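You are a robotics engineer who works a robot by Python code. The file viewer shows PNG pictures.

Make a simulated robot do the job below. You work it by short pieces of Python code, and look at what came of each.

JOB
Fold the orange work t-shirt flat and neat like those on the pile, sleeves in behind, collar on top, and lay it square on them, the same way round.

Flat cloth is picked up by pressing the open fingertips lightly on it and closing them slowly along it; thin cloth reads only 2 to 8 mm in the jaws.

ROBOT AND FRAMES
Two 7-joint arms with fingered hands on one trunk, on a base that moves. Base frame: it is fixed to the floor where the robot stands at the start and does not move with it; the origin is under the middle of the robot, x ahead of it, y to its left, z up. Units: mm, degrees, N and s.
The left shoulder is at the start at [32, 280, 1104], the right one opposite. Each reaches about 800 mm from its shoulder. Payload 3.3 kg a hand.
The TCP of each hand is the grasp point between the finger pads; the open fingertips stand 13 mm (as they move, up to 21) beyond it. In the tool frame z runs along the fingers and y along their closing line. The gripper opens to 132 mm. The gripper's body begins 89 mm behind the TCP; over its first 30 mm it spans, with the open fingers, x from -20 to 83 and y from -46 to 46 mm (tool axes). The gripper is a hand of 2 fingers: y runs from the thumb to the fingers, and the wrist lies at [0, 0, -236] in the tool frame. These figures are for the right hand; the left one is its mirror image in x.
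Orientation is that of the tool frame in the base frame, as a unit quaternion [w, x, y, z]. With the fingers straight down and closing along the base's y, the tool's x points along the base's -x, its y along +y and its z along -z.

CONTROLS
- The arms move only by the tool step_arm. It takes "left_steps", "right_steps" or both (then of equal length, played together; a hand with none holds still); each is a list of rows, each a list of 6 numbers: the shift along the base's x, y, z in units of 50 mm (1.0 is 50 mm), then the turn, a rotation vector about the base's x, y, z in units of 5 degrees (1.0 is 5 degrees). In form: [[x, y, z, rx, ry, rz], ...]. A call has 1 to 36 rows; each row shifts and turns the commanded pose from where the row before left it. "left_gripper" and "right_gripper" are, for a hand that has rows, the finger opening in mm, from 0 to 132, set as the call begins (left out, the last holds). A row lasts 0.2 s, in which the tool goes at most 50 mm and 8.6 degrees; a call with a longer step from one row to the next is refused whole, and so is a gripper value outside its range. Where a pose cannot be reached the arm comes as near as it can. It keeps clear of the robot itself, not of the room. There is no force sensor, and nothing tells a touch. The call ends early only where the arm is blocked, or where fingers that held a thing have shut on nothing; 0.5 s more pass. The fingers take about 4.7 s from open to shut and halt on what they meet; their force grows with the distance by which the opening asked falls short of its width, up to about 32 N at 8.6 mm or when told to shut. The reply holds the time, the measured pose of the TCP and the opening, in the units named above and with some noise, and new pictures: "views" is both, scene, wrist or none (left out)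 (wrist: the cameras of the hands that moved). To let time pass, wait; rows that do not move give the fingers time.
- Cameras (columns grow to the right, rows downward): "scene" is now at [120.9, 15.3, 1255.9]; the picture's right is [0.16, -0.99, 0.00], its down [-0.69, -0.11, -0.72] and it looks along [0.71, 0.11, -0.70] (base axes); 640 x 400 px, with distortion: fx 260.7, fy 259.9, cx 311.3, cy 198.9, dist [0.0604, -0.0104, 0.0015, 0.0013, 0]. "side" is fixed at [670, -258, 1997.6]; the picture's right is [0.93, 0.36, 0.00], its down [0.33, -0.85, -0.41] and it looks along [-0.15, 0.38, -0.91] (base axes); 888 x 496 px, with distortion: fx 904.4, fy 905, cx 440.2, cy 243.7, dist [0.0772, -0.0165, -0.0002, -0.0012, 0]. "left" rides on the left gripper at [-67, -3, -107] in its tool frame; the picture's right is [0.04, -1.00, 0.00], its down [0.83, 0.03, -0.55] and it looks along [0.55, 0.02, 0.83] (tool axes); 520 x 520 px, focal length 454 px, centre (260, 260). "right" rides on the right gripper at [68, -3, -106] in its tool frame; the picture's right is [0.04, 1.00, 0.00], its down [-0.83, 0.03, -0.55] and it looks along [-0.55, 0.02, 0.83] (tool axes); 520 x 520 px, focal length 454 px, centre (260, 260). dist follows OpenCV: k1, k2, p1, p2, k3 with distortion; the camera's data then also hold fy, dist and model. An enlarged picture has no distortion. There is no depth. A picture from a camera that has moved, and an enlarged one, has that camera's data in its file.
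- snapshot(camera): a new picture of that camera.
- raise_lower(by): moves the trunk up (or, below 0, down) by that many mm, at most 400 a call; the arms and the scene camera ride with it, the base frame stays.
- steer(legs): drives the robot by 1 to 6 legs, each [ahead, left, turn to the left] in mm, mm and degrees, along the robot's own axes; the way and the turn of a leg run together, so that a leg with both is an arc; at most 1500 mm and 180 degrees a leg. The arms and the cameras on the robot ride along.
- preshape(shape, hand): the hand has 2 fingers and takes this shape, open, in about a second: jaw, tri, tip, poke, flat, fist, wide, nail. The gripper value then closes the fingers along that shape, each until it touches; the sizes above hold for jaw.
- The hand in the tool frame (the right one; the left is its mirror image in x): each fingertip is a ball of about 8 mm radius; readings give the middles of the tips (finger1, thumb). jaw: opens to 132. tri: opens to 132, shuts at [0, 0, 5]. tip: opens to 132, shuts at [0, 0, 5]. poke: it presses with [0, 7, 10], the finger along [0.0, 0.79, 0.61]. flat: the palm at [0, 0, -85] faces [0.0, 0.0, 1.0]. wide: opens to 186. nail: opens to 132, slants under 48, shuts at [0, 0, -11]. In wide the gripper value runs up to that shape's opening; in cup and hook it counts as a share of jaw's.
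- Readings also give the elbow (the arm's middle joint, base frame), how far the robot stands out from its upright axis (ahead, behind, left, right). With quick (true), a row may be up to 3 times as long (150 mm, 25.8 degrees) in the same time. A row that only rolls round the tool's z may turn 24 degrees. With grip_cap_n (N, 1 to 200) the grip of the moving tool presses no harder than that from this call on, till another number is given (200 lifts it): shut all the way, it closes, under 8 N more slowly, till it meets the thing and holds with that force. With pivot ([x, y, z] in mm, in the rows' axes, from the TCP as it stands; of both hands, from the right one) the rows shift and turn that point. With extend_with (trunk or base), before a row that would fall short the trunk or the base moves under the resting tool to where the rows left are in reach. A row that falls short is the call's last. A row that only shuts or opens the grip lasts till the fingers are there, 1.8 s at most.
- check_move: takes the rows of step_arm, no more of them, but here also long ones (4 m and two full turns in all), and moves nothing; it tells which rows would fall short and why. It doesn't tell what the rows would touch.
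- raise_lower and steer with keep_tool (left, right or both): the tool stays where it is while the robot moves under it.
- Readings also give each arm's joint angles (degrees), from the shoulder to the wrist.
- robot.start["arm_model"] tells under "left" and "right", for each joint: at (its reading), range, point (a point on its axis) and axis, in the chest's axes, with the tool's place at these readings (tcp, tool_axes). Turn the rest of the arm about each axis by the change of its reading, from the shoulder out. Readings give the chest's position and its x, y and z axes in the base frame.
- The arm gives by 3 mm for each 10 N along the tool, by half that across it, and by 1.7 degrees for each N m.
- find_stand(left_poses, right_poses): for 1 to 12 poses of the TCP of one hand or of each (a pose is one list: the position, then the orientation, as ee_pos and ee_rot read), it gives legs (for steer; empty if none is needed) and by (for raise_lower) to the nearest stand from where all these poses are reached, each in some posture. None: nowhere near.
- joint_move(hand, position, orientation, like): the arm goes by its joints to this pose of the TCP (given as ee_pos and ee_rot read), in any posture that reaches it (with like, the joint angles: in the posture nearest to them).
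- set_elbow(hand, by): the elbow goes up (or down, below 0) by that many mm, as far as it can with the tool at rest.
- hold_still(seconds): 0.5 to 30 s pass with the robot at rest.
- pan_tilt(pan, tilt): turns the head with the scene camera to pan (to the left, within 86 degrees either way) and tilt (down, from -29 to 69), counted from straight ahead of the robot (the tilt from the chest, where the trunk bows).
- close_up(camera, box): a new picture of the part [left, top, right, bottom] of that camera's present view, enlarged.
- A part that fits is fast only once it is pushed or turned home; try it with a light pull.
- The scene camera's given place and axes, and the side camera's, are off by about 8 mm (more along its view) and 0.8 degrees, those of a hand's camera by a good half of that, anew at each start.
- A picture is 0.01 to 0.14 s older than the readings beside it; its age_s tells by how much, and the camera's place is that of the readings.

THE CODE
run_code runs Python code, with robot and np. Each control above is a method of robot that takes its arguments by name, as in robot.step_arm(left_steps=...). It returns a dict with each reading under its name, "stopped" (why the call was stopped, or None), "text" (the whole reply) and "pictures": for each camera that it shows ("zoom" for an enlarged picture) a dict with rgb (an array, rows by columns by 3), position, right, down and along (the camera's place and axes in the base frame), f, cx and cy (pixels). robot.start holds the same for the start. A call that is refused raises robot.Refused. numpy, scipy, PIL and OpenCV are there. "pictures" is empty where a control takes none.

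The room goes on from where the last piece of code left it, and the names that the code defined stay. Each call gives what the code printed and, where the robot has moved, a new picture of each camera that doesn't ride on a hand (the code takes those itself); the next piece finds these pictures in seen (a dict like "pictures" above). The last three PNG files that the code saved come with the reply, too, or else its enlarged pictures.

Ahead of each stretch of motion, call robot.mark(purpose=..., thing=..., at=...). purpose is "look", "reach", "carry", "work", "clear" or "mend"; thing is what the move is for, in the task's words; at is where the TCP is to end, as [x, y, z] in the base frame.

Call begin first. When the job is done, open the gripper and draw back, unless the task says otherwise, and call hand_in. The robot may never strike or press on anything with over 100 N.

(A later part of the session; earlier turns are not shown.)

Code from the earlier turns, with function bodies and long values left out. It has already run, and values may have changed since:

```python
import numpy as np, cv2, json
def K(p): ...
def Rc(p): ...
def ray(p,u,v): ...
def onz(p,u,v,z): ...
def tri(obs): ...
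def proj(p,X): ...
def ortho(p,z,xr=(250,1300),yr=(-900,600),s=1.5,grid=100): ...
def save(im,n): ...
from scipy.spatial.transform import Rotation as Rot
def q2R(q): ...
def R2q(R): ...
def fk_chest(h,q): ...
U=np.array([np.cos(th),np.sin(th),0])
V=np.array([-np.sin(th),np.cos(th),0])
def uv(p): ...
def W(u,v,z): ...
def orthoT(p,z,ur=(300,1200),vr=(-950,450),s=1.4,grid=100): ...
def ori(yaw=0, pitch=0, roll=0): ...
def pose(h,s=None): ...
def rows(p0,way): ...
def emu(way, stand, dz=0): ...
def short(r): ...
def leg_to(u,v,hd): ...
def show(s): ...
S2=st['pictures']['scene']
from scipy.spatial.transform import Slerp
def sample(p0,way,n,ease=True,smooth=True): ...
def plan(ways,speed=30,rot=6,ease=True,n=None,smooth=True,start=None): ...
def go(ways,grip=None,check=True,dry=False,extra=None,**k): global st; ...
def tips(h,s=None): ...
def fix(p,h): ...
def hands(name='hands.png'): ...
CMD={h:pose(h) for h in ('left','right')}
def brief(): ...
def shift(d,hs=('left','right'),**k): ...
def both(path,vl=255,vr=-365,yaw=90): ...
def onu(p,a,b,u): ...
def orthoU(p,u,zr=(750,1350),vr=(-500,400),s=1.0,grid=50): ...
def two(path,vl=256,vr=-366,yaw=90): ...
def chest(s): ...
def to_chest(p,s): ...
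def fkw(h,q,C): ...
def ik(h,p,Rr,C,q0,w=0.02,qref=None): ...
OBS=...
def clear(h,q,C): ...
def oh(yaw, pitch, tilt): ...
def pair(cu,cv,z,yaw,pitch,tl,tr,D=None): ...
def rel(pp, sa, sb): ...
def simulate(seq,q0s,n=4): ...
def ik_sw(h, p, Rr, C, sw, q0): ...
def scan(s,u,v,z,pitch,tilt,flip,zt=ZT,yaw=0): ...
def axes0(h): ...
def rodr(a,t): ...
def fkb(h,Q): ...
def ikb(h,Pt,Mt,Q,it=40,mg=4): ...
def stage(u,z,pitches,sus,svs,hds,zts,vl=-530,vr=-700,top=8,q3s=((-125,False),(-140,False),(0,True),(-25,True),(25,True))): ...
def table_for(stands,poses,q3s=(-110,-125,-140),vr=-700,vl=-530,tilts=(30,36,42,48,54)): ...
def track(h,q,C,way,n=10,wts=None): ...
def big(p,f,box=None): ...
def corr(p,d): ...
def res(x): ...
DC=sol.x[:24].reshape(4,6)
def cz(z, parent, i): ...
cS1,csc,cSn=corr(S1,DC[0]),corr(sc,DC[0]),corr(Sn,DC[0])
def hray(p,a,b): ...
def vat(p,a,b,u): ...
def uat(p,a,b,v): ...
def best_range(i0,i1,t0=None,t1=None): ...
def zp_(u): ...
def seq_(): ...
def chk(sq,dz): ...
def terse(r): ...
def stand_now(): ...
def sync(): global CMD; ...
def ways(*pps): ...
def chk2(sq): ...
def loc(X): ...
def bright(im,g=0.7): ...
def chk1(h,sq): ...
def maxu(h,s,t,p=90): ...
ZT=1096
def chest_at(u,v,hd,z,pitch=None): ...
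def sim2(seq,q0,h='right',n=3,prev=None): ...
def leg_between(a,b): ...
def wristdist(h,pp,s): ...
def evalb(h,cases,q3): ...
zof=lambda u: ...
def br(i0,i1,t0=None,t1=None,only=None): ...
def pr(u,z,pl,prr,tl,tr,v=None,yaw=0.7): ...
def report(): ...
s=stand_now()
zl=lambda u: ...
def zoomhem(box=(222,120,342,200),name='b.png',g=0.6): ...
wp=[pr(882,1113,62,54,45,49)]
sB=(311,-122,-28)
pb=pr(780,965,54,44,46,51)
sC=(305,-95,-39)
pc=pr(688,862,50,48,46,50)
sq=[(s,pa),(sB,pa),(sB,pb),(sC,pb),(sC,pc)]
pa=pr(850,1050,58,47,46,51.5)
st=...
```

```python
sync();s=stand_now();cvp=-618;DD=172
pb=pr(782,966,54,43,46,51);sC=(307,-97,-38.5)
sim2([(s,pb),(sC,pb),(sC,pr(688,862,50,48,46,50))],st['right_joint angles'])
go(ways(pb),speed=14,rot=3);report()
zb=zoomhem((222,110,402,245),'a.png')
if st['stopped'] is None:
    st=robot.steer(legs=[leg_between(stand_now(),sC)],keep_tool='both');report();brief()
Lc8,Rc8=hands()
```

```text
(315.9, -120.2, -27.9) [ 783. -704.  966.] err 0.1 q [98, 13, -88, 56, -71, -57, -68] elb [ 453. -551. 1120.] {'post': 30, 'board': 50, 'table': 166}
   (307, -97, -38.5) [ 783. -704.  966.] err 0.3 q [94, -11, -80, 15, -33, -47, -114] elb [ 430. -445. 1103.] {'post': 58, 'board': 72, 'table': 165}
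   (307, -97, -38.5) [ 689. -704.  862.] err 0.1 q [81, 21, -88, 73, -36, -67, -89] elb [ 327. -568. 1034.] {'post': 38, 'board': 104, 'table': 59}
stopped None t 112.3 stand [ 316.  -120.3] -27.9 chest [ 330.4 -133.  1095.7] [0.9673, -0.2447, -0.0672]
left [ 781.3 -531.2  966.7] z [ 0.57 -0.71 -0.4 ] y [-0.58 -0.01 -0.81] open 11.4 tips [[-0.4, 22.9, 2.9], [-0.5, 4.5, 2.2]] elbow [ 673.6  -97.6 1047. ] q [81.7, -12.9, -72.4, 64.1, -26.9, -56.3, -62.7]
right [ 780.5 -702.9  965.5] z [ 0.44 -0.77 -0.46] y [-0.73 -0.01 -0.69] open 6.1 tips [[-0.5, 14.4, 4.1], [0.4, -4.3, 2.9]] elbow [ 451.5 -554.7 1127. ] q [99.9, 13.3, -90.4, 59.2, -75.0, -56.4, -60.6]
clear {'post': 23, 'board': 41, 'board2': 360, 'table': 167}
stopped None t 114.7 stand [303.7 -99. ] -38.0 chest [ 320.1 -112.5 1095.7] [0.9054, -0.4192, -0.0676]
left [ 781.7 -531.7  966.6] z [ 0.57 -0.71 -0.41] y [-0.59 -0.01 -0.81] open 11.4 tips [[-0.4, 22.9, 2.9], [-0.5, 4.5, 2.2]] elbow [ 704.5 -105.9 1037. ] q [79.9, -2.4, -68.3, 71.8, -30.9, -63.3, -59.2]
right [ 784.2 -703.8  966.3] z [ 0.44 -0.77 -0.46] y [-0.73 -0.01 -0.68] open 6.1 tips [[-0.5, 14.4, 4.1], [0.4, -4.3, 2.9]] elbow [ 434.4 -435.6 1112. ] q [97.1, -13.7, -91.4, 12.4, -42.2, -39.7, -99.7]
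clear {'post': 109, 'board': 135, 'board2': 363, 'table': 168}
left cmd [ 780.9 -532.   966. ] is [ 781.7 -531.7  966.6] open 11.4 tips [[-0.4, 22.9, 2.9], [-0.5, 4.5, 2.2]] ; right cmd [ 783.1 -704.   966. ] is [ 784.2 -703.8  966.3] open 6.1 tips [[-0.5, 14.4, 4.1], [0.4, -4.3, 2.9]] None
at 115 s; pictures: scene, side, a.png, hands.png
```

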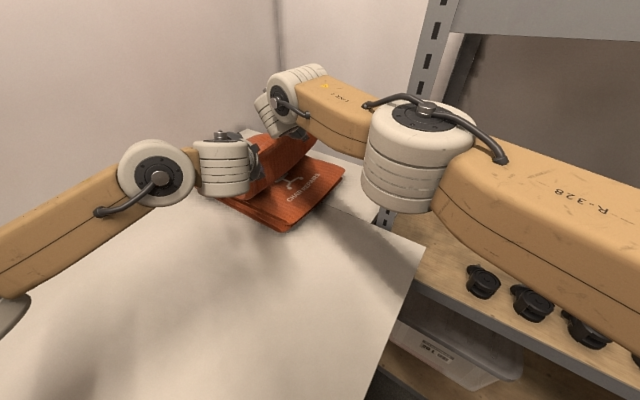

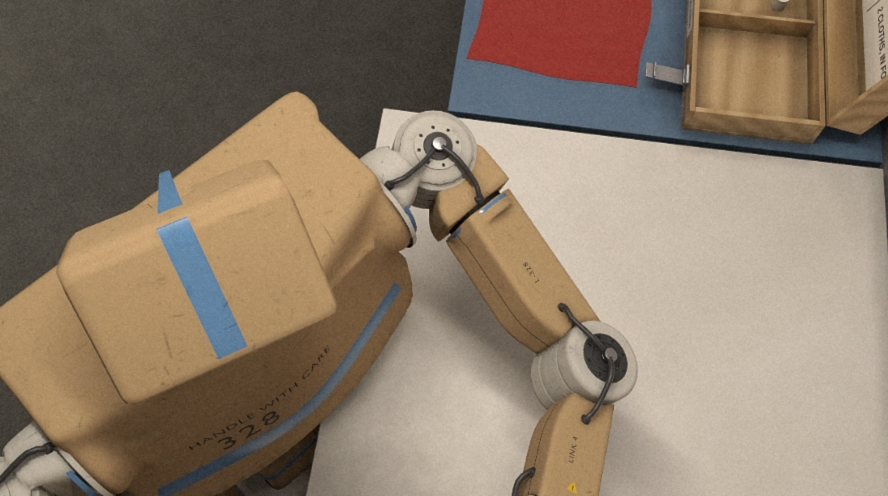

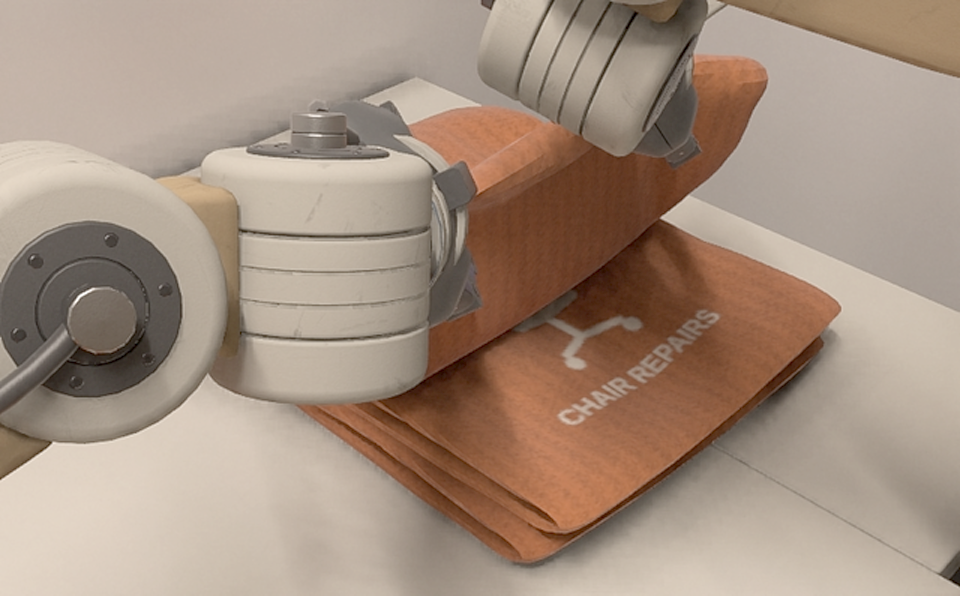

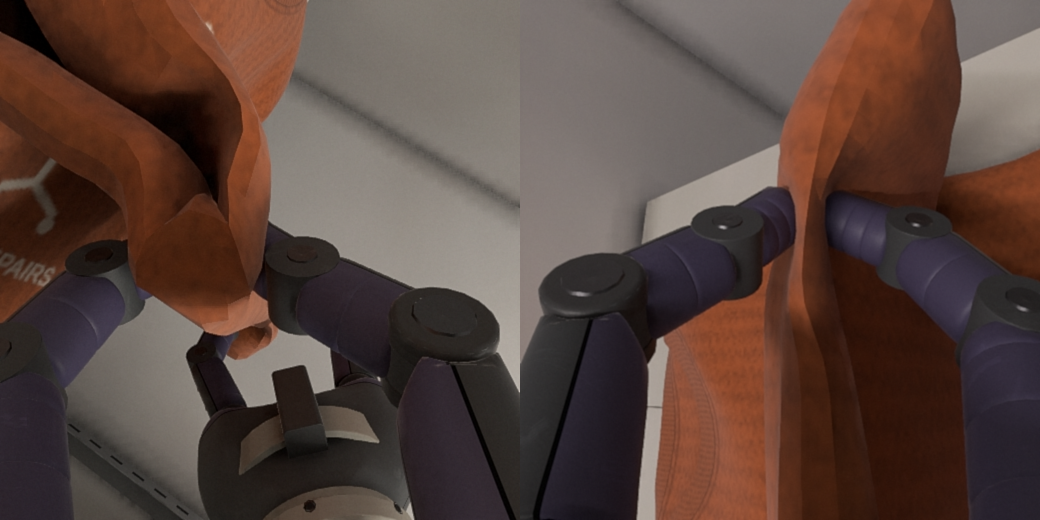

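```python
sync();s=stand_now();DD=169;cvp=-618
pc=[pr(735,912,53,47,45,50),pr(691,865,52,51,44,48)]
sim2([(s,p) for p in pc],st['right_joint angles'])
go(ways(*pc),speed=14,rot=3);report()
Lc9,Rc9=hands()
zb=zoomhem((200,115,380,250),'a.png')
```

```text
(303.7, -99.0, -38.0) [ 736. -702.  912.] err 0.1 q [92, 8, -93, 55, -47, -55, -80] elb [ 379. -531. 1084.] {'post': 54, 'board': 89, 'table': 109}
   (303.7, -99.0, -38.0) [ 692. -702.  865.] err 0.0 q [88, 20, -99, 75, -40, -61, -73] elb [ 333. -572. 1063.] {'post': 35, 'board': 80, 'table': 61}
stopped None t 118.5 stand [303.8 -99. ] -38.0 chest [ 318.6 -111.7 1096.1] [0.9056, -0.419, -0.066]
left [ 690.  -533.2  869.1] z [ 0.57 -0.69 -0.44] y [-0.62 -0.01 -0.78] open 9.5 tips [[-0.1, 20.8, 3.9], [-0.3, 3.7, 2.7]] elbow [ 663.8 -126.1 1000. ] q [73.1, -10.1, -84.8, 71.8, -18.9, -70.5, -52.7]
right [ 688.6 -702.6  864.7] z [ 0.53 -0.74 -0.42] y [-0.63 -0.01 -0.78] open 6.1 tips [[-0.5, 14.4, 4.1], [0.4, -4.3, 2.9]] elbow [ 337.5 -572.  1078. ] q [91.3, 19.4, -104.0, 76.7, -45.4, -59.8, -64.4]
clear {'post': 35, 'board': 67, 'board2': 217, 'table': 62}
at 119 s; pictures: scene, side, hands.png, a.png
```

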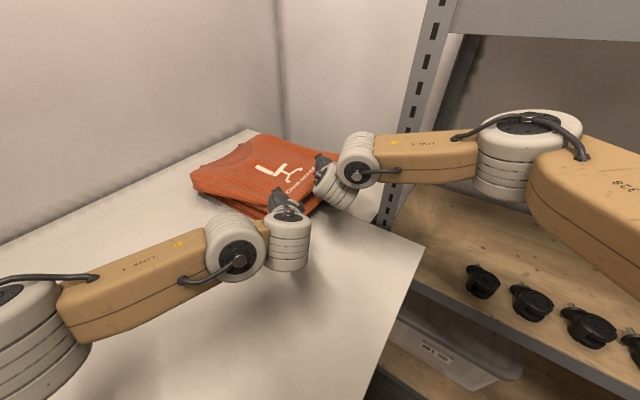

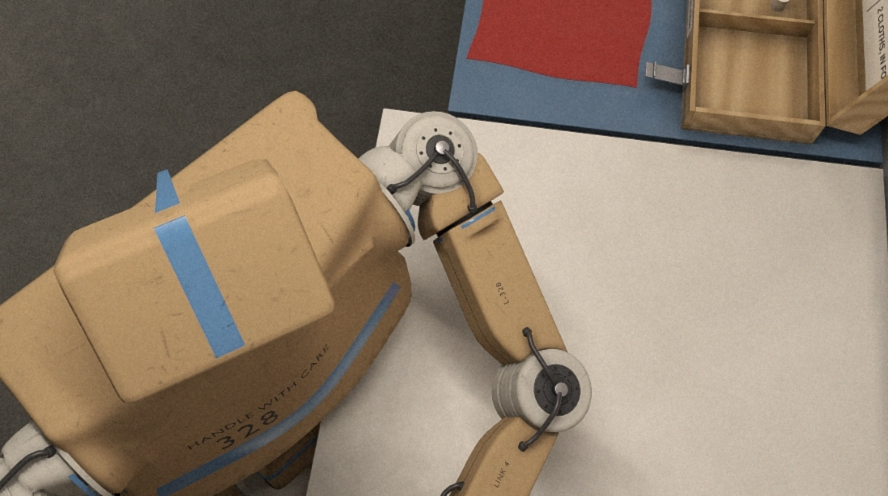

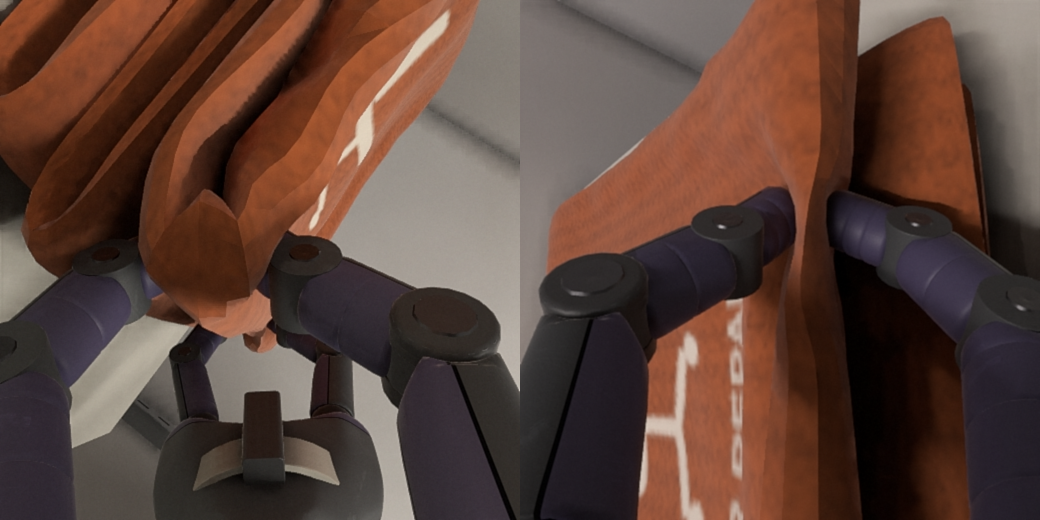

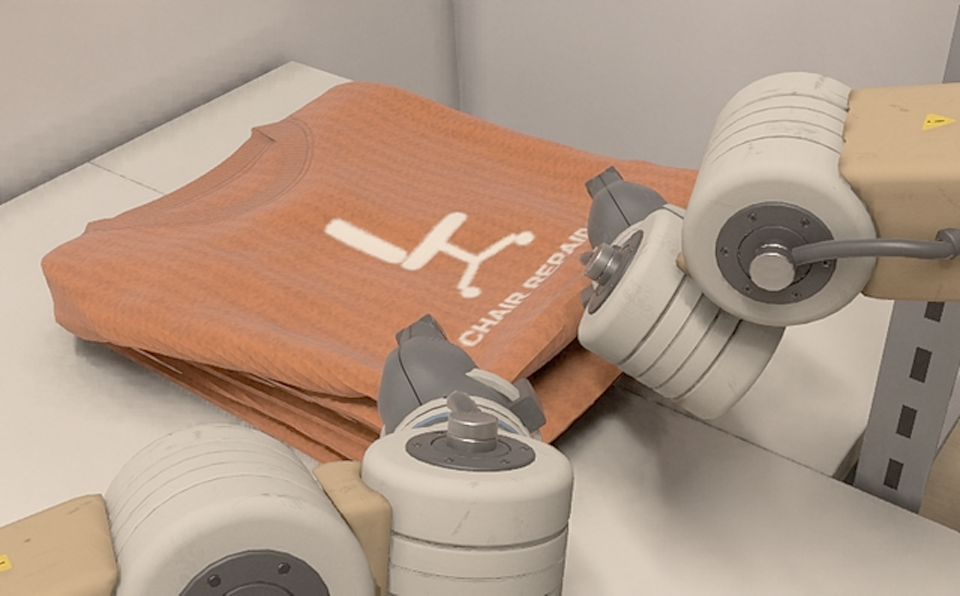

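```python
Sa=robot.snapshot(camera='scene')['pictures']['scene'];zbk=cz(zb,Sa,0)
PILE=[(662,-506),(668,-781),(992,-772),(982,-496)]
def over(p,z,ur=(600,1100),vr=(-880,-420),s_=0.9):
    im=orthoT(p,z,ur,vr,s_,50)
    cv2.polylines(im,[np.array([[(vr[1]-v)/s_,(ur[1]-u)/s_] for u,v in PILE],np.int32)],True,(0,0,255),1);return im
save(np.hstack([over(zbk,z) for z in (838,852)]),'a.png')
```

```text
at 119 s; pictures: a.png
```

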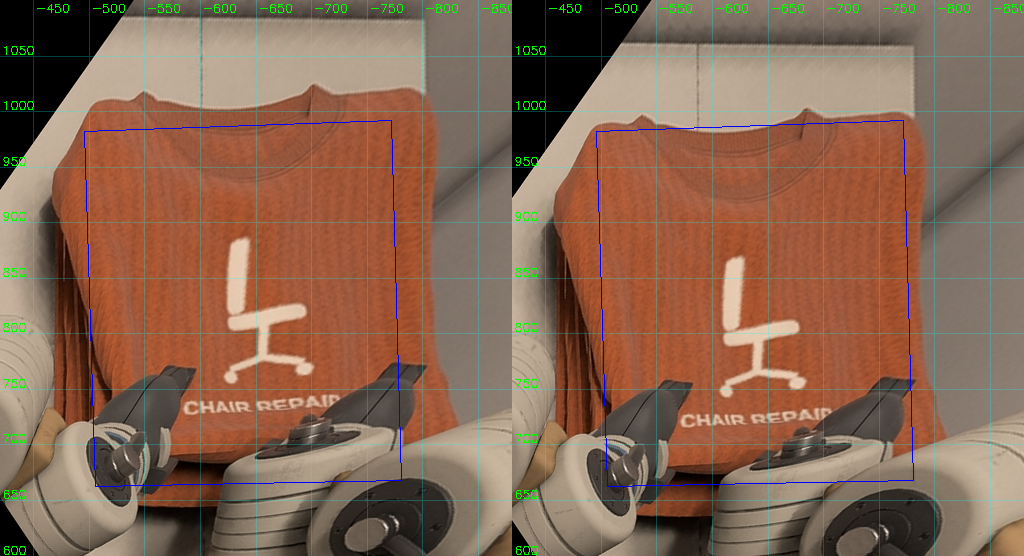

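```python
robot.mark(purpose='clear',thing='let go of the folded orange t-shirt on the pile',at=W(630,-470,915).tolist())
w1=pr(689,876,52,51,44,48)
w2=pr(645,874,52,51,44,48);w3=pr(628,905,52,51,44,48,v=cvp+35)
sim2([(s,p) for p in (w1,w2,w3)],st['right_joint angles']);print(chk2([(s,p) for p in (w1,w2,w3)]))
go(ways(w1),grip={'left':32,'right':30},n=5,check=False);brief()
La,Ra=hands('h0.png')
go(ways(w2,w3),speed=12);report()
Lb,Rb=hands()
```

```text
(303.7, -99.0, -38.0) [ 690. -702.  876.] err 0.0 q [92, 19, -103, 75, -46, -58, -65] elb [ 338. -570. 1082.] {'post': 35, 'board': 65, 'table': 72}
   (303.7, -99.0, -38.0) [ 646. -702.  874.] err 0.0 q [92, 27, -102, 88, -51, -64, -60] elb [ 304. -593. 1081.] {'post': 26, 'board': 55, 'table': 70}
   (303.7, -99.0, -38.0) [ 629. -668.  905.] err 0.1 q [89, 25, -88, 95, -82, -69, -40] elb [ 316. -585. 1076.] {'post': 28, 'board': 57, 'table': 80}
OK
left cmd [ 688.  -533.5  876. ] is [ 687.5 -533.1  876.4] open 33.4 tips [[0.7, 25.7, 7.2], [0.4, -25.4, 4.4]] ; right cmd [ 690.  -702.5  876. ] is [ 687.1 -703.1  876.3] open 30.4 tips [[-0.2, 22.7, 5.0], [-0.1, -24.6, 4.9]] None
stopped None t 123.4 stand [303.8 -99. ] -38.0 chest [ 318.8 -112.5 1095. ] [0.9056, -0.4189, -0.0669]
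left [ 626.6 -498.3  905.1] z [ 0.57 -0.69 -0.44] y [-0.61 -0.01 -0.79] open 33.4 tips [[0.1, 23.6, 4.5], [0.4, -25.4, 4.4]] elbow [ 651.7 -125.3  979. ] q [67.8, -11.7, -77.0, 87.7, -25.1, -88.7, -54.6]
right [ 626.5 -666.7  904.2] z [ 0.53 -0.73 -0.42] y [-0.63 -0.01 -0.78] open 30.4 tips [[-0.2, 22.7, 5.0], [-0.1, -24.6, 4.9]] elbow [ 325.  -581.4 1107.1] q [97.0, 22.6, -99.7, 98.1, -83.7, -63.3, -28.2]
clear {'post': 28, 'board': 37, 'board2': 234, 'table': 102}
at 123 s; pictures: scene, side, h0.png, hands.png
```

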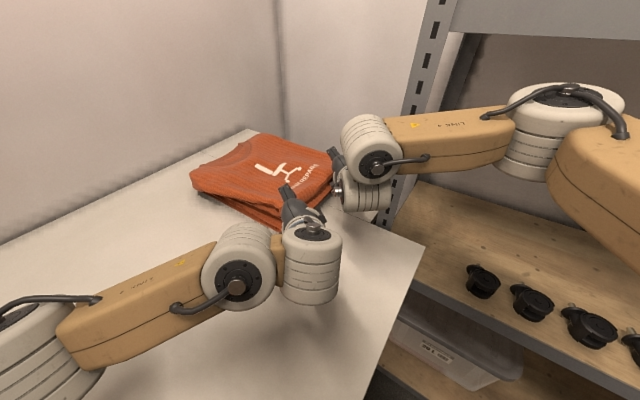

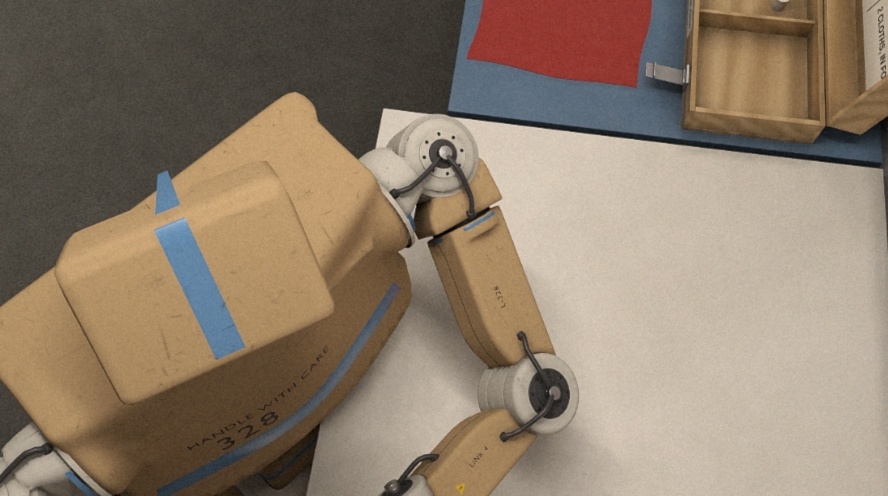

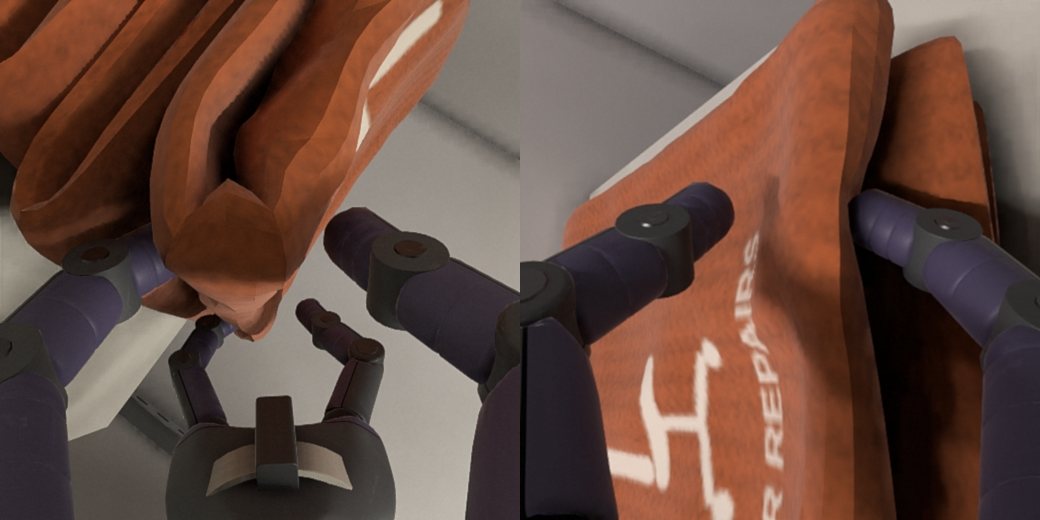

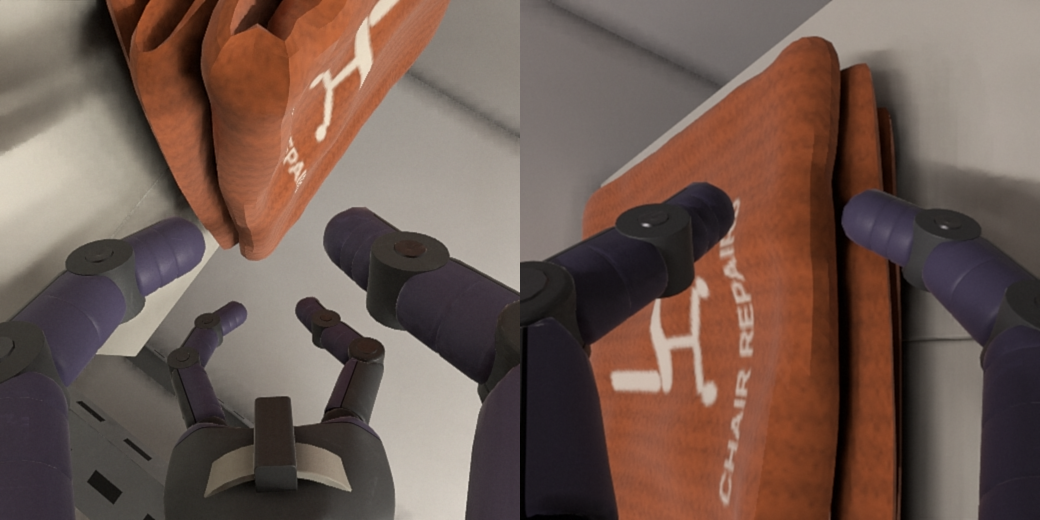

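```python
zb=zoomhem((180,115,360,245),'b.png',0.8)
Sa=robot.snapshot(camera='scene')['pictures']['scene'];zbk=cz(zb,Sa,0)
Rk=corr(Rb,DC[3]);Lk=corr(Lb,DC[2])
save(np.hstack([over(zbk,850),over(Rk,850)]),'a.png')
zc=zoomhem((185,150,275,225),'c.png',0.7)
```

```text
at 123 s; pictures: b.png, a.png, c.png
```

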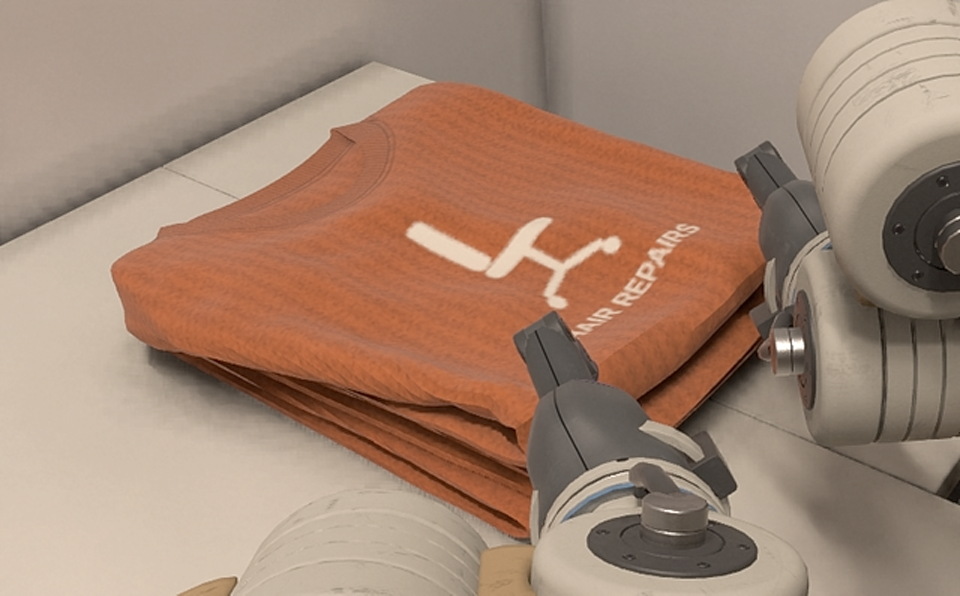

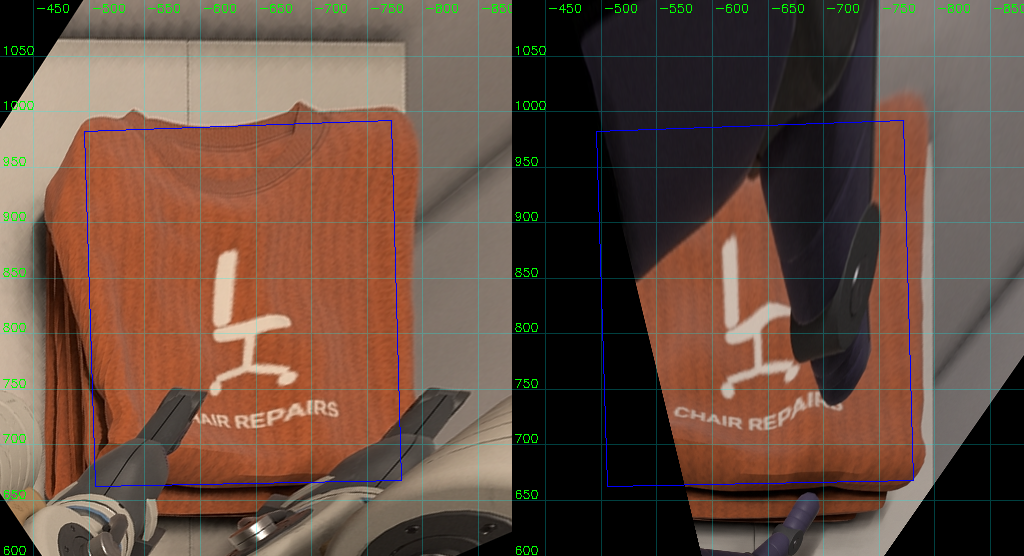

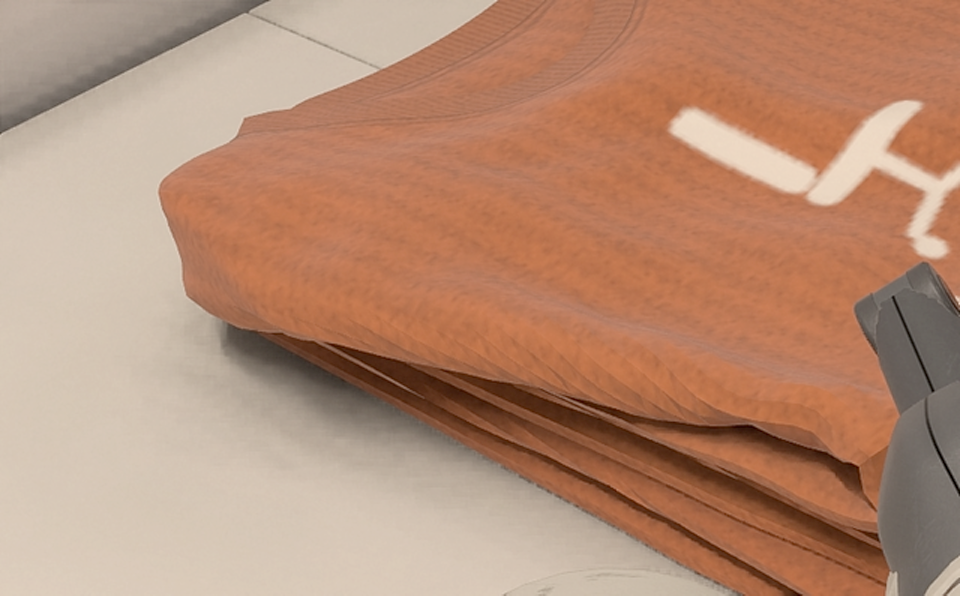

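```python
S_=lambda a,b:(zbk,a/1.5,b/1.5)
for n,o in {'chair top':[S_(412,229),(Rk,613-520,381),(Lk,400,0)],'wheel L':[S_(556,303),(Rk,707-520,394),(Lk,321,132)],'wheel R':[S_(612,245),(Rk,700-520,286)],'far right shoulder':[S_(437,84),(Rk,598-520,190)]}.items():
    if n=='chair top': o=o[:2]
    X,e=tri(o);print(n,uv(X),e)
print('pile 2nd near right',uv(onz(Rk,866-520,66,823)),'ours',[uv(onz(Rk,825-520,40,z)).tolist() for z in (835,845)])
for z in (815,825,835,850): print(z,'bulge',uv(onz(zbk,128/1.5,330/1.5,z)),'shoulder',uv(onz(zbk,112/1.5,268/1.5,z)),'collarL',uv(onz(zbk,160/1.5,227/1.5,z)),'collarR',uv(onz(zbk,332/1.5,128/1.5,z)))
```

```text
chair top [ 861.8 -615.4  857.7] [0.2, 0.2]
wheel L [ 731.2 -609.5  865. ] [13.3, 5.6, 10.2]
wheel R [ 752.4 -669.5  857.4] [0.4, 0.4]
far right shoulder [1019.9 -807.9  834.9] [2.4, 2.4]
pile 2nd near right [ 665.1 -776.9  823. ] ours [[682.3, -795.8, 835.0], [672.5, -784.4, 845.0]]
815 bulge [ 977.1 -485.2  815. ] shoulder [1040.9 -521.2  815. ] collarL [1055.6 -569.8  815. ] collarR [1062.3 -732.9  815. ]
825 bulge [ 963.6 -478.5  825. ] shoulder [1025.9 -513.6  825. ] collarL [1040.2 -561.1  825. ] collarR [1046.8 -720.5  825. ]
835 bulge [ 950.1 -471.7  835. ] shoulder [1010.9 -506.   835. ] collarL [1024.9 -552.3  835. ] collarR [1031.3 -708.   835. ]
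850 bulge [ 929.8 -461.6  850. ] shoulder [ 988.4 -494.6  850. ] collarL [1001.9 -539.3  850. ] collarR [1008.1 -689.2  850. ]
at 123 s; pictures: none, as the robot has not moved
```

```python
sync();s=stand_now()
wl=[(W(720,-330,915),oh(12,62,44))];wr=[(W(640,-560,960),oh(0,50,30))]
sim2([(s,{'right':wr[0]})],st['right_joint angles'])
q=st['right_joint angles'];a=CMD['right'];sl=Slerp([0,1],Rot.concatenate([a[1],wr[0][1]]))
for t in (0.2,0.4,0.6,0.8,1):
    q,e=ik('right',a[0]+(wr[0][0]-a[0])*t,sl(t),chest(st),q,w=0.05);print(t,q.round(),clear('right',q,chest(st)))
go({'left':wl,'right':wr},dry=True)
```

```text
(303.8, -99.0, -38.0) [ 640. -560.  960.] err 0.0 q [111, 21, -97, 112, -83, -42, -23] elb [ 323. -568. 1176.] {'post': 89, 'board': 12, 'table': 169}
0.2 [ 102.   21. -103.  101.  -83.  -57.  -25.] {'post': 41, 'board': 24, 'board2': 249, 'table': 114}
0.4 [ 106.   20. -104.  105.  -83.  -53.  -22.] {'post': 54, 'board': 15, 'board2': 266, 'table': 128}
0.6 [ 108.   20. -103.  108.  -83.  -48.  -21.] {'post': 68, 'board': 12, 'board2': 284, 'table': 142}
0.8 [ 110.   20. -101.  110.  -83.  -45.  -21.] {'post': 82, 'board': 11, 'board2': 301, 'table': 156}
1 [112.  20. -98. 112. -83. -41. -21.] {'post': 88, 'board': 12, 'board2': 319, 'table': 169}
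9 rows OK
at 123 s; pictures: scene, side
```

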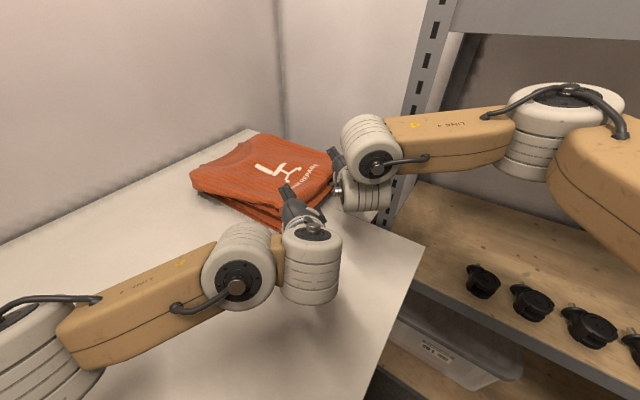

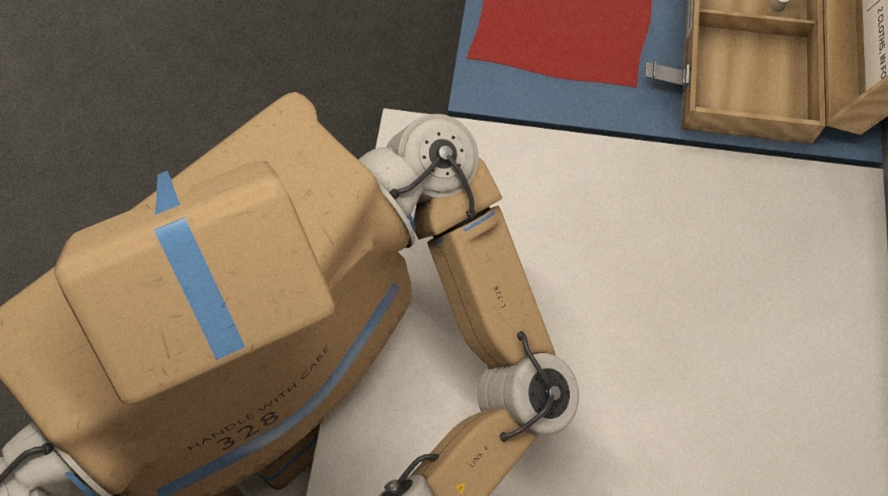

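```python
robot.mark(purpose='clear',thing='draw the left hand back from the orange t-shirt',at=W(760,-330,905).tolist())
go({'left':[(W(670,-410,910),oh(0,56,44)),(W(760,-330,905),oh(8,66,44))]},speed=22,rot=4);report()
Ld=fix(robot.snapshot(camera='left')['pictures']['left'],'left');Ldk=corr(Ld,DC[2])
save(bright(cv2.resize(Ld['rgb'],None,fx=2,fy=2,interpolation=cv2.INTER_CUBIC),0.8),'a.png')
zb=zoomhem((180,115,360,245),'b.png',0.8);Sa=robot.snapshot(camera='scene')['pictures']['scene'];zbk=cz(zb,Sa,0)
```

```text
stopped None t 126.7 stand [303.8 -99. ] -38.0 chest [ 319.3 -111.5 1095.5] [0.9056, -0.419, -0.0666]
left [ 760.  -329.9  904.4] z [ 0.75 -0.59 -0.29] y [-0.4  -0.06 -0.91] open 33.4 tips [[0.1, 23.6, 4.5], [0.4, -25.4, 4.4]] elbow [755.7   6.3 977.1] q [68.0, 21.7, -82.7, 121.9, -33.9, -100.9, -46.4]
right [ 626.8 -666.4  904.7] z [ 0.53 -0.73 -0.42] y [-0.63 -0.01 -0.78] open 30.4 tips [[-0.2, 22.7, 5.0], [-0.1, -24.6, 4.9]] elbow [ 325.  -581.4 1107.1] q [97.0, 22.7, -99.7, 98.1, -83.6, -63.3, -28.3]
clear {'post': 28, 'board': 37, 'board2': 235, 'table': 103}
at 127 s; pictures: scene, side, a.png, b.png
```

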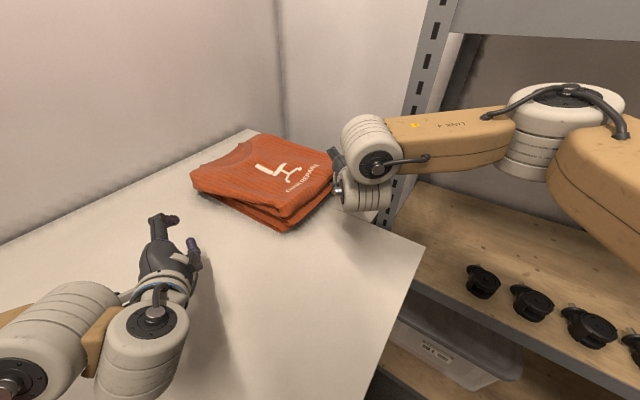

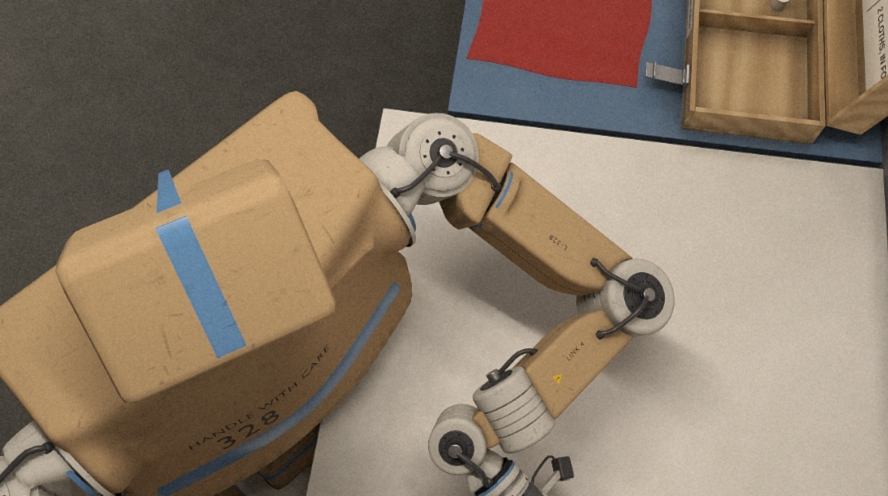

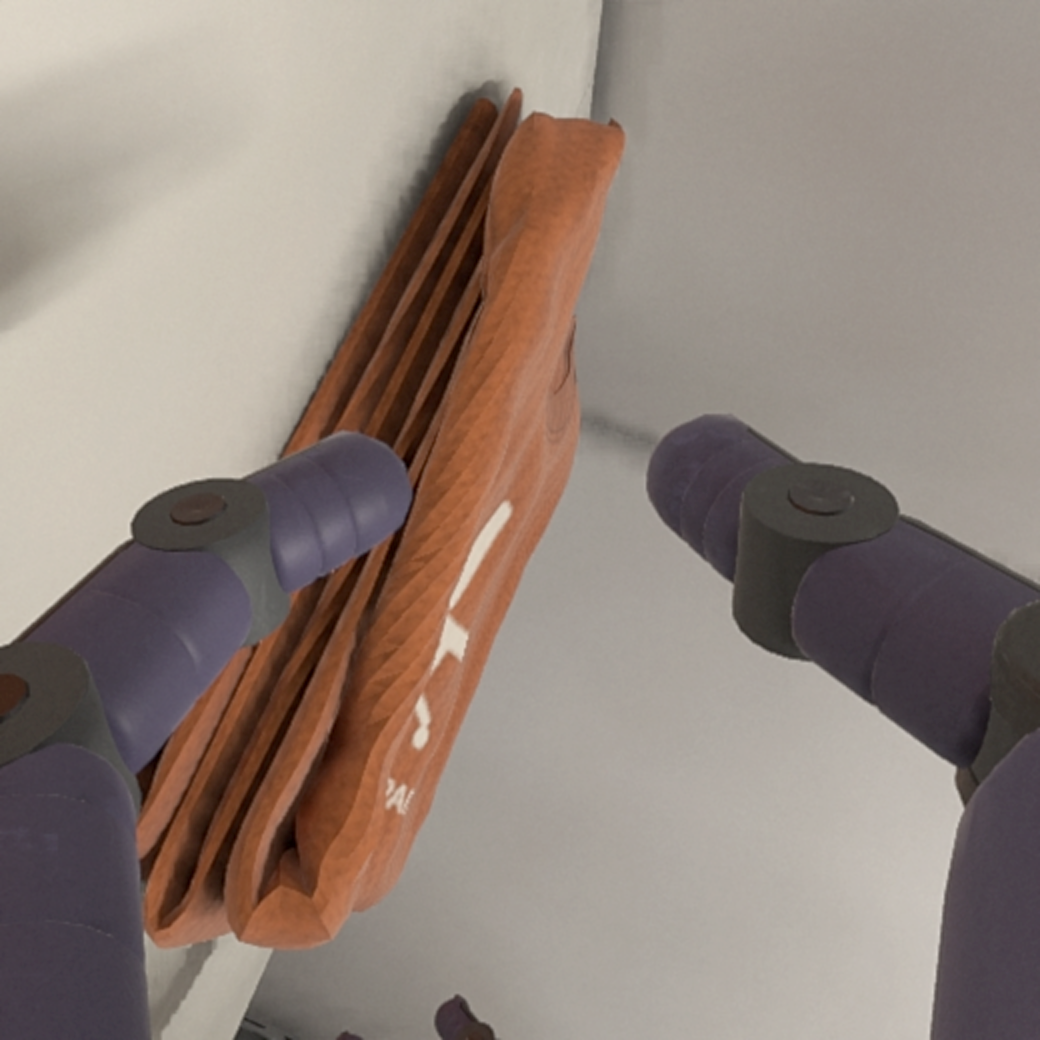

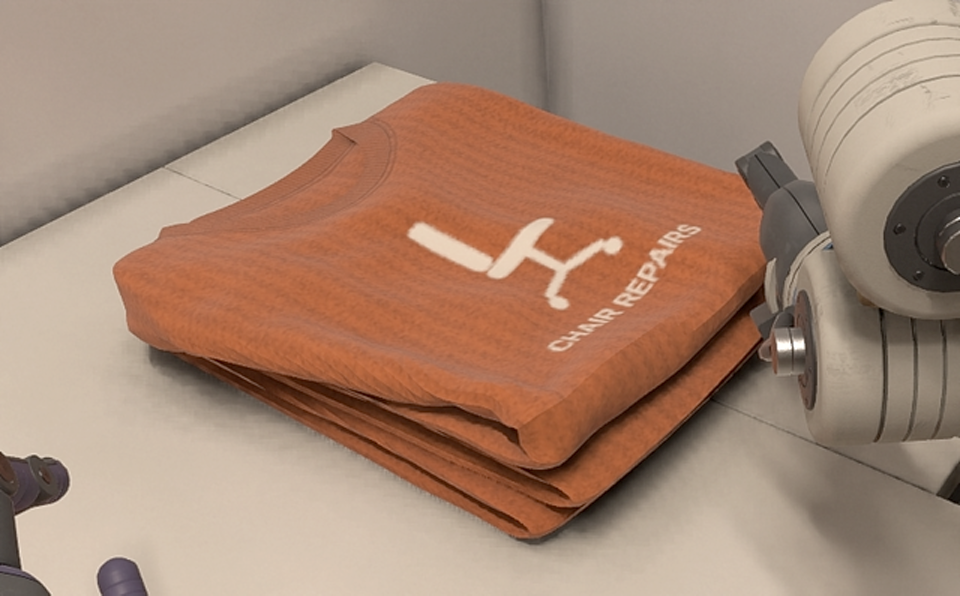

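```python
S_=lambda a,b:(zbk,a/1.5,b/1.5);L_=lambda a,b:(Ldk,a/2,b/2)
for n,o in {'bulge corner':[L_(535,113),S_(129,331)],'shoulder top':[L_(623,137),S_(114,266)],'collar L':[L_(611,119),S_(161,227)],'collar R':[L_(576,318),S_(332,128)],'near-left top':[L_(317,897),S_(520,426)],'near-left low':[L_(243,935),S_(535,468)],'chair top':[L_(507,505),S_(412,229)],'wheel L':[L_(420,738),S_(557,303)],'bulge low':[L_(483,290),S_(262,372)],'pile corner':[L_(160,943),S_(578,503)]}.items():
    X,e=tri(o);print(n,uv(X),e)
def orthoV(p,v,ur=(630,1060),zr=(785,900),s=0.42):
    us_=np.arange(ur[1],ur[0],-s);zs=np.arange(zr[1],zr[0],-s);Uu,Zz=np.meshgrid(us_,zs)
    X=Uu.ravel()[:,None]*U+V*v+Zz.ravel()[:,None]*np.array([0,0,1.]);m=proj(p,X).reshape(Uu.shape+(2,)).astype(np.float32)
    im=cv2.remap(np.ascontiguousarray(p['rgb']),m[...,0],m[...,1],cv2.INTER_CUBIC);im=bright(im,0.8)
    for z in range(800,zr[1],20): r=int((zr[1]-z)/s);cv2.line(im,(0,r),(40,r),(0,255,255),1);cv2.putText(im,str(z),(42,r+4),0,0.4,(0,255,0),1)
    for u in range(650,ur[1],50): c=int((ur[1]-u)/s);cv2.line(im,(c,0),(c,12),(0,255,255),1);cv2.putText(im,str(u),(c+2,12),0,0.4,(0,255,0),1)
    return im
save(orthoV(Ldk,-505),'a.png');save(np.hstack([over(zbk,z) for z in (832,857)]),'b.png')
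```

```text
bulge corner [ 955.  -473.4  831.5] [0.2, 0.2]
shoulder top [ 970.8 -486.8  862.4] [0.7, 0.7]
collar L [1030.6 -550.2  837.5] [5.8, 5.8]
collar R [1025.1 -701.7  840. ] [0.1, 0.1]
near-left top [ 686.  -502.3  872.3] [1.0, 1.0]
near-left low [ 670.8 -493.5  859.5] [0.6, 0.6]
chair top [ 860.4 -612.5  860.9] [0.6, 0.6]
wheel L [ 743.2 -599.3  866.2] [5.1, 5.1]
bulge low [ 879.1 -492.1  832.1] [12.1, 12.1]
pile corner [ 657.  -506.1  835. ] [1.7, 1.7]
at 127 s; pictures: a.png, b.png
```

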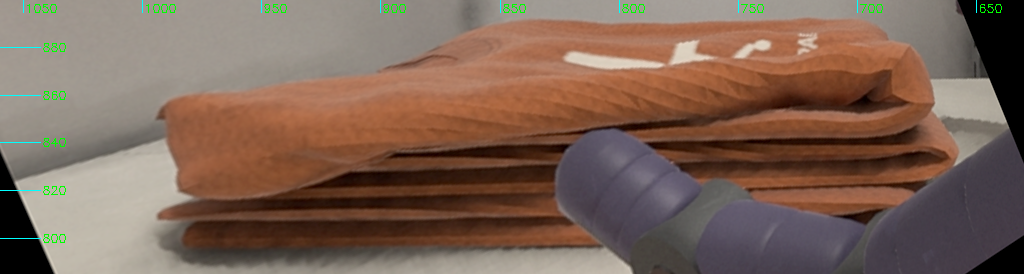

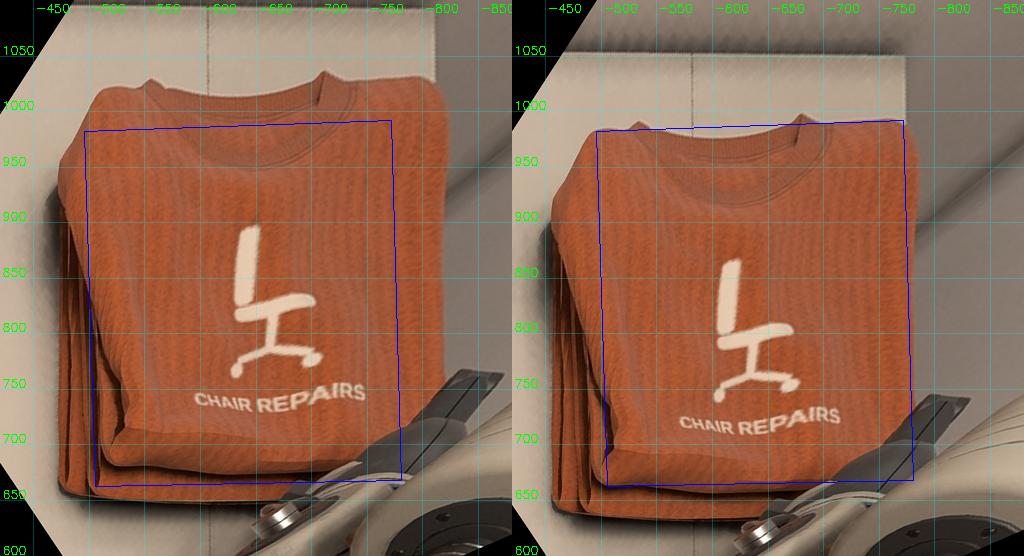

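```python
print('table leg foot',uv(onz(csc,228,378,0)),uv(onz(corr(S2,DC[0]),228,374,0)))
s=stand_now();sync();q=st['right_joint angles']
def sweep(stands_):
    prev=s
    for b in stands_:
        m={};cam=1e9;leg=1e9
        for t in np.linspace(0,1,8):
            x=tuple(np.array(prev)+(np.array(b)-prev)*t)
            for k,v in clear('right',q,chest_at(*x,ZT)).items(): m[k]=min(m.get(k,1e9),v)
            p,S=rel(CMD,s,x)['right'];c=uv(p+S.apply([75,0,-106]));lo,hi=map(np.array,OBS['post']);cam=min(cam,np.linalg.norm(np.maximum(np.maximum(lo-c,c-hi),0))-18)
            d=Rot.from_euler('z',-x[2],degrees=True).apply([445-x[0],285-x[1],0])[:2];leg=min(leg,np.linalg.norm(np.maximum(np.abs(d)-175,0))-90-30)
        print(b,m,'cam',round(cam),'leg',round(leg),'tcp',uv(p));prev=b
sweep([(280,-5,-36),(170,0,-25)])
```

```text
table leg foot [420.  308.6   0. ] [439.2 315.3   0. ]
(280, -5, -36) {'post': 30, 'board': 38, 'board2': 236, 'table': 103} cam -2 leg 37 tcp [ 622.6 -560.8  904.7]
(170, 0, -25) {'post': 115, 'board': 113, 'board2': 269, 'table': 103} cam 83 leg 37 tcp [ 612.4 -480.2  904.7]
at 127 s; pictures: none, as the robot has not moved
```

```python
path=[(290,-10,-34),(170,0,-24)]
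sweep(path)
robot.mark(purpose='clear',thing='draw back from the pile and the shelf post',at=W(620,-470,905).tolist())
st=robot.steer(legs=[leg_between(s,path[0]),leg_between(path[0],path[1])]);report()
```

```text
(290, -10, -34) {'post': 30, 'board': 38, 'board2': 236, 'table': 103} cam -2 leg 36 tcp [ 651.8 -553.5  904.7]
(170, 0, -24) {'post': 130, 'board': 110, 'board2': 278, 'table': 103} cam 93 leg 36 tcp [ 620.7 -472.4  904.7]
stopped None t 129.0 stand [172.1  -7.7] -24.3 chest [ 187.3   -7.7 1095.5] [0.9793, -0.1911, -0.0662]
left [ 667.  -115.4  904.9] z [ 0.87 -0.4  -0.29] y [-0.38 -0.15 -0.91] open 33.4 tips [[0.1, 23.6, 4.5], [0.4, -25.4, 4.4]] elbow [582.8 209.5 977. ] q [68.0, 21.5, -82.7, 121.8, -33.9, -101.0, -46.5]
right [ 618.4 -473.   905. ] z [ 0.69 -0.59 -0.42] y [-0.61 -0.16 -0.78] open 30.4 tips [[-0.2, 22.7, 5.0], [-0.1, -24.6, 4.9]] elbow [ 306.  -461.8 1107. ] q [96.9, 22.3, -99.7, 97.8, -84.1, -63.5, -27.9]
clear {'post': 180, 'board': 133, 'board2': 307, 'table': 103}
at 129 s; pictures: scene, side
```

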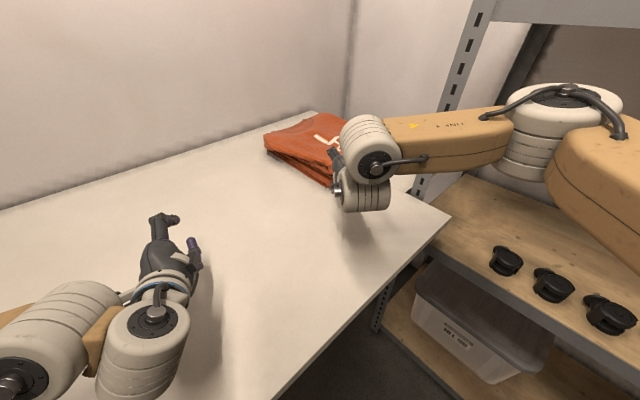

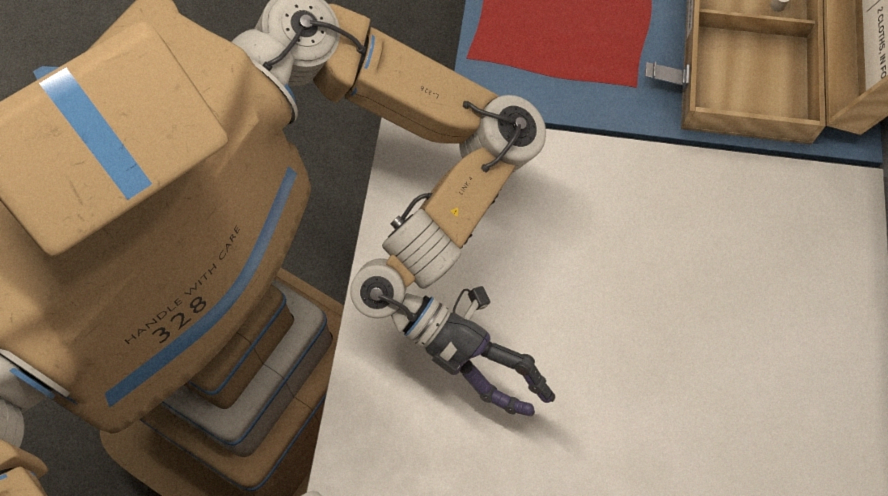

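```python
sync();s=stand_now()
robot.mark(purpose='clear',thing='hands open and away from the pile',at=W(560,-330,950).tolist())
wr=[(W(560,-330,950),oh(10,50,25))];wl=[(W(690,-60,950),oh(22,60,35))]
q=st['right_joint angles'];a=CMD['right'];sl=Slerp([0,1],Rot.concatenate([a[1],wr[0][1]]))
for t in (0.33,0.66,1):
    q,e=ik('right',a[0]+(wr[0][0]-a[0])*t,sl(t),chest(st),q,w=0.05);print(t,round(e,1),q.round(),clear('right',q,chest(st)))
print(go({'left':wl,'right':wr},grip={'left':132,'right':132},speed=18,rot=4));report()
Rf=fix(robot.snapshot(camera='right')['pictures']['right'],'right');Lf2=fix(robot.snapshot(camera='left')['pictures']['left'],'left')
save(np.hstack([Lf2['rgb'],Rf['rgb']]),'hands.png')
zb=zoomhem((250,95,400,205),'b.png',0.85);Sa=robot.snapshot(camera='scene')['pictures']['scene'];zbk=cz(zb,Sa,0)
save(np.hstack([over(zbk,855),over(corr(Rf,DC[3]),855)]),'a.png')
```

```text
0.33 0.1 [ 111.   17. -113.  109.  -83.  -50.  -11.] {'post': 194, 'board': 142, 'board2': 343, 'table': 121}
0.66 0.0 [ 118.   14. -113.  118.  -83.  -42.   -2.] {'post': 208, 'board': 156, 'board2': 383, 'table': 142}
1 0.0 [ 123.   13. -109.  126.  -83.  -35.    3.] {'post': 220, 'board': 167, 'board2': 424, 'table': 162}
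True
stopped None t 132.4 stand [172.3  -7.8] -24.3 chest [ 187.6   -7.2 1095. ] [0.9793, -0.1912, -0.0664]
left [691.4 -59.9 950.4] z [ 0.87 -0.26 -0.41] y [-0.46 -0.19 -0.87] open 131.9 tips [[0.4, 74.5, 5.0], [0.1, -75.0, 4.2]] elbow [555.7 229.3 925. ] q [52.8, 21.9, -55.2, 129.1, -16.9, -108.6, -84.2]
right [ 559.7 -331.2  948.9] z [ 0.76 -0.29 -0.58] y [-0.63 -0.11 -0.77] open 131.9 tips [[-0.3, 73.8, 5.3], [-0.1, -75.1, 4.9]] elbow [ 293.4 -388.9 1263. ] q [131.6, 9.5, -119.2, 128.0, -71.5, -33.6, 5.5]
clear {'post': 245, 'board': 191, 'board2': 424, 'table': 163}
at 132 s; pictures: scene, side, hands.png, b.png, a.png
```

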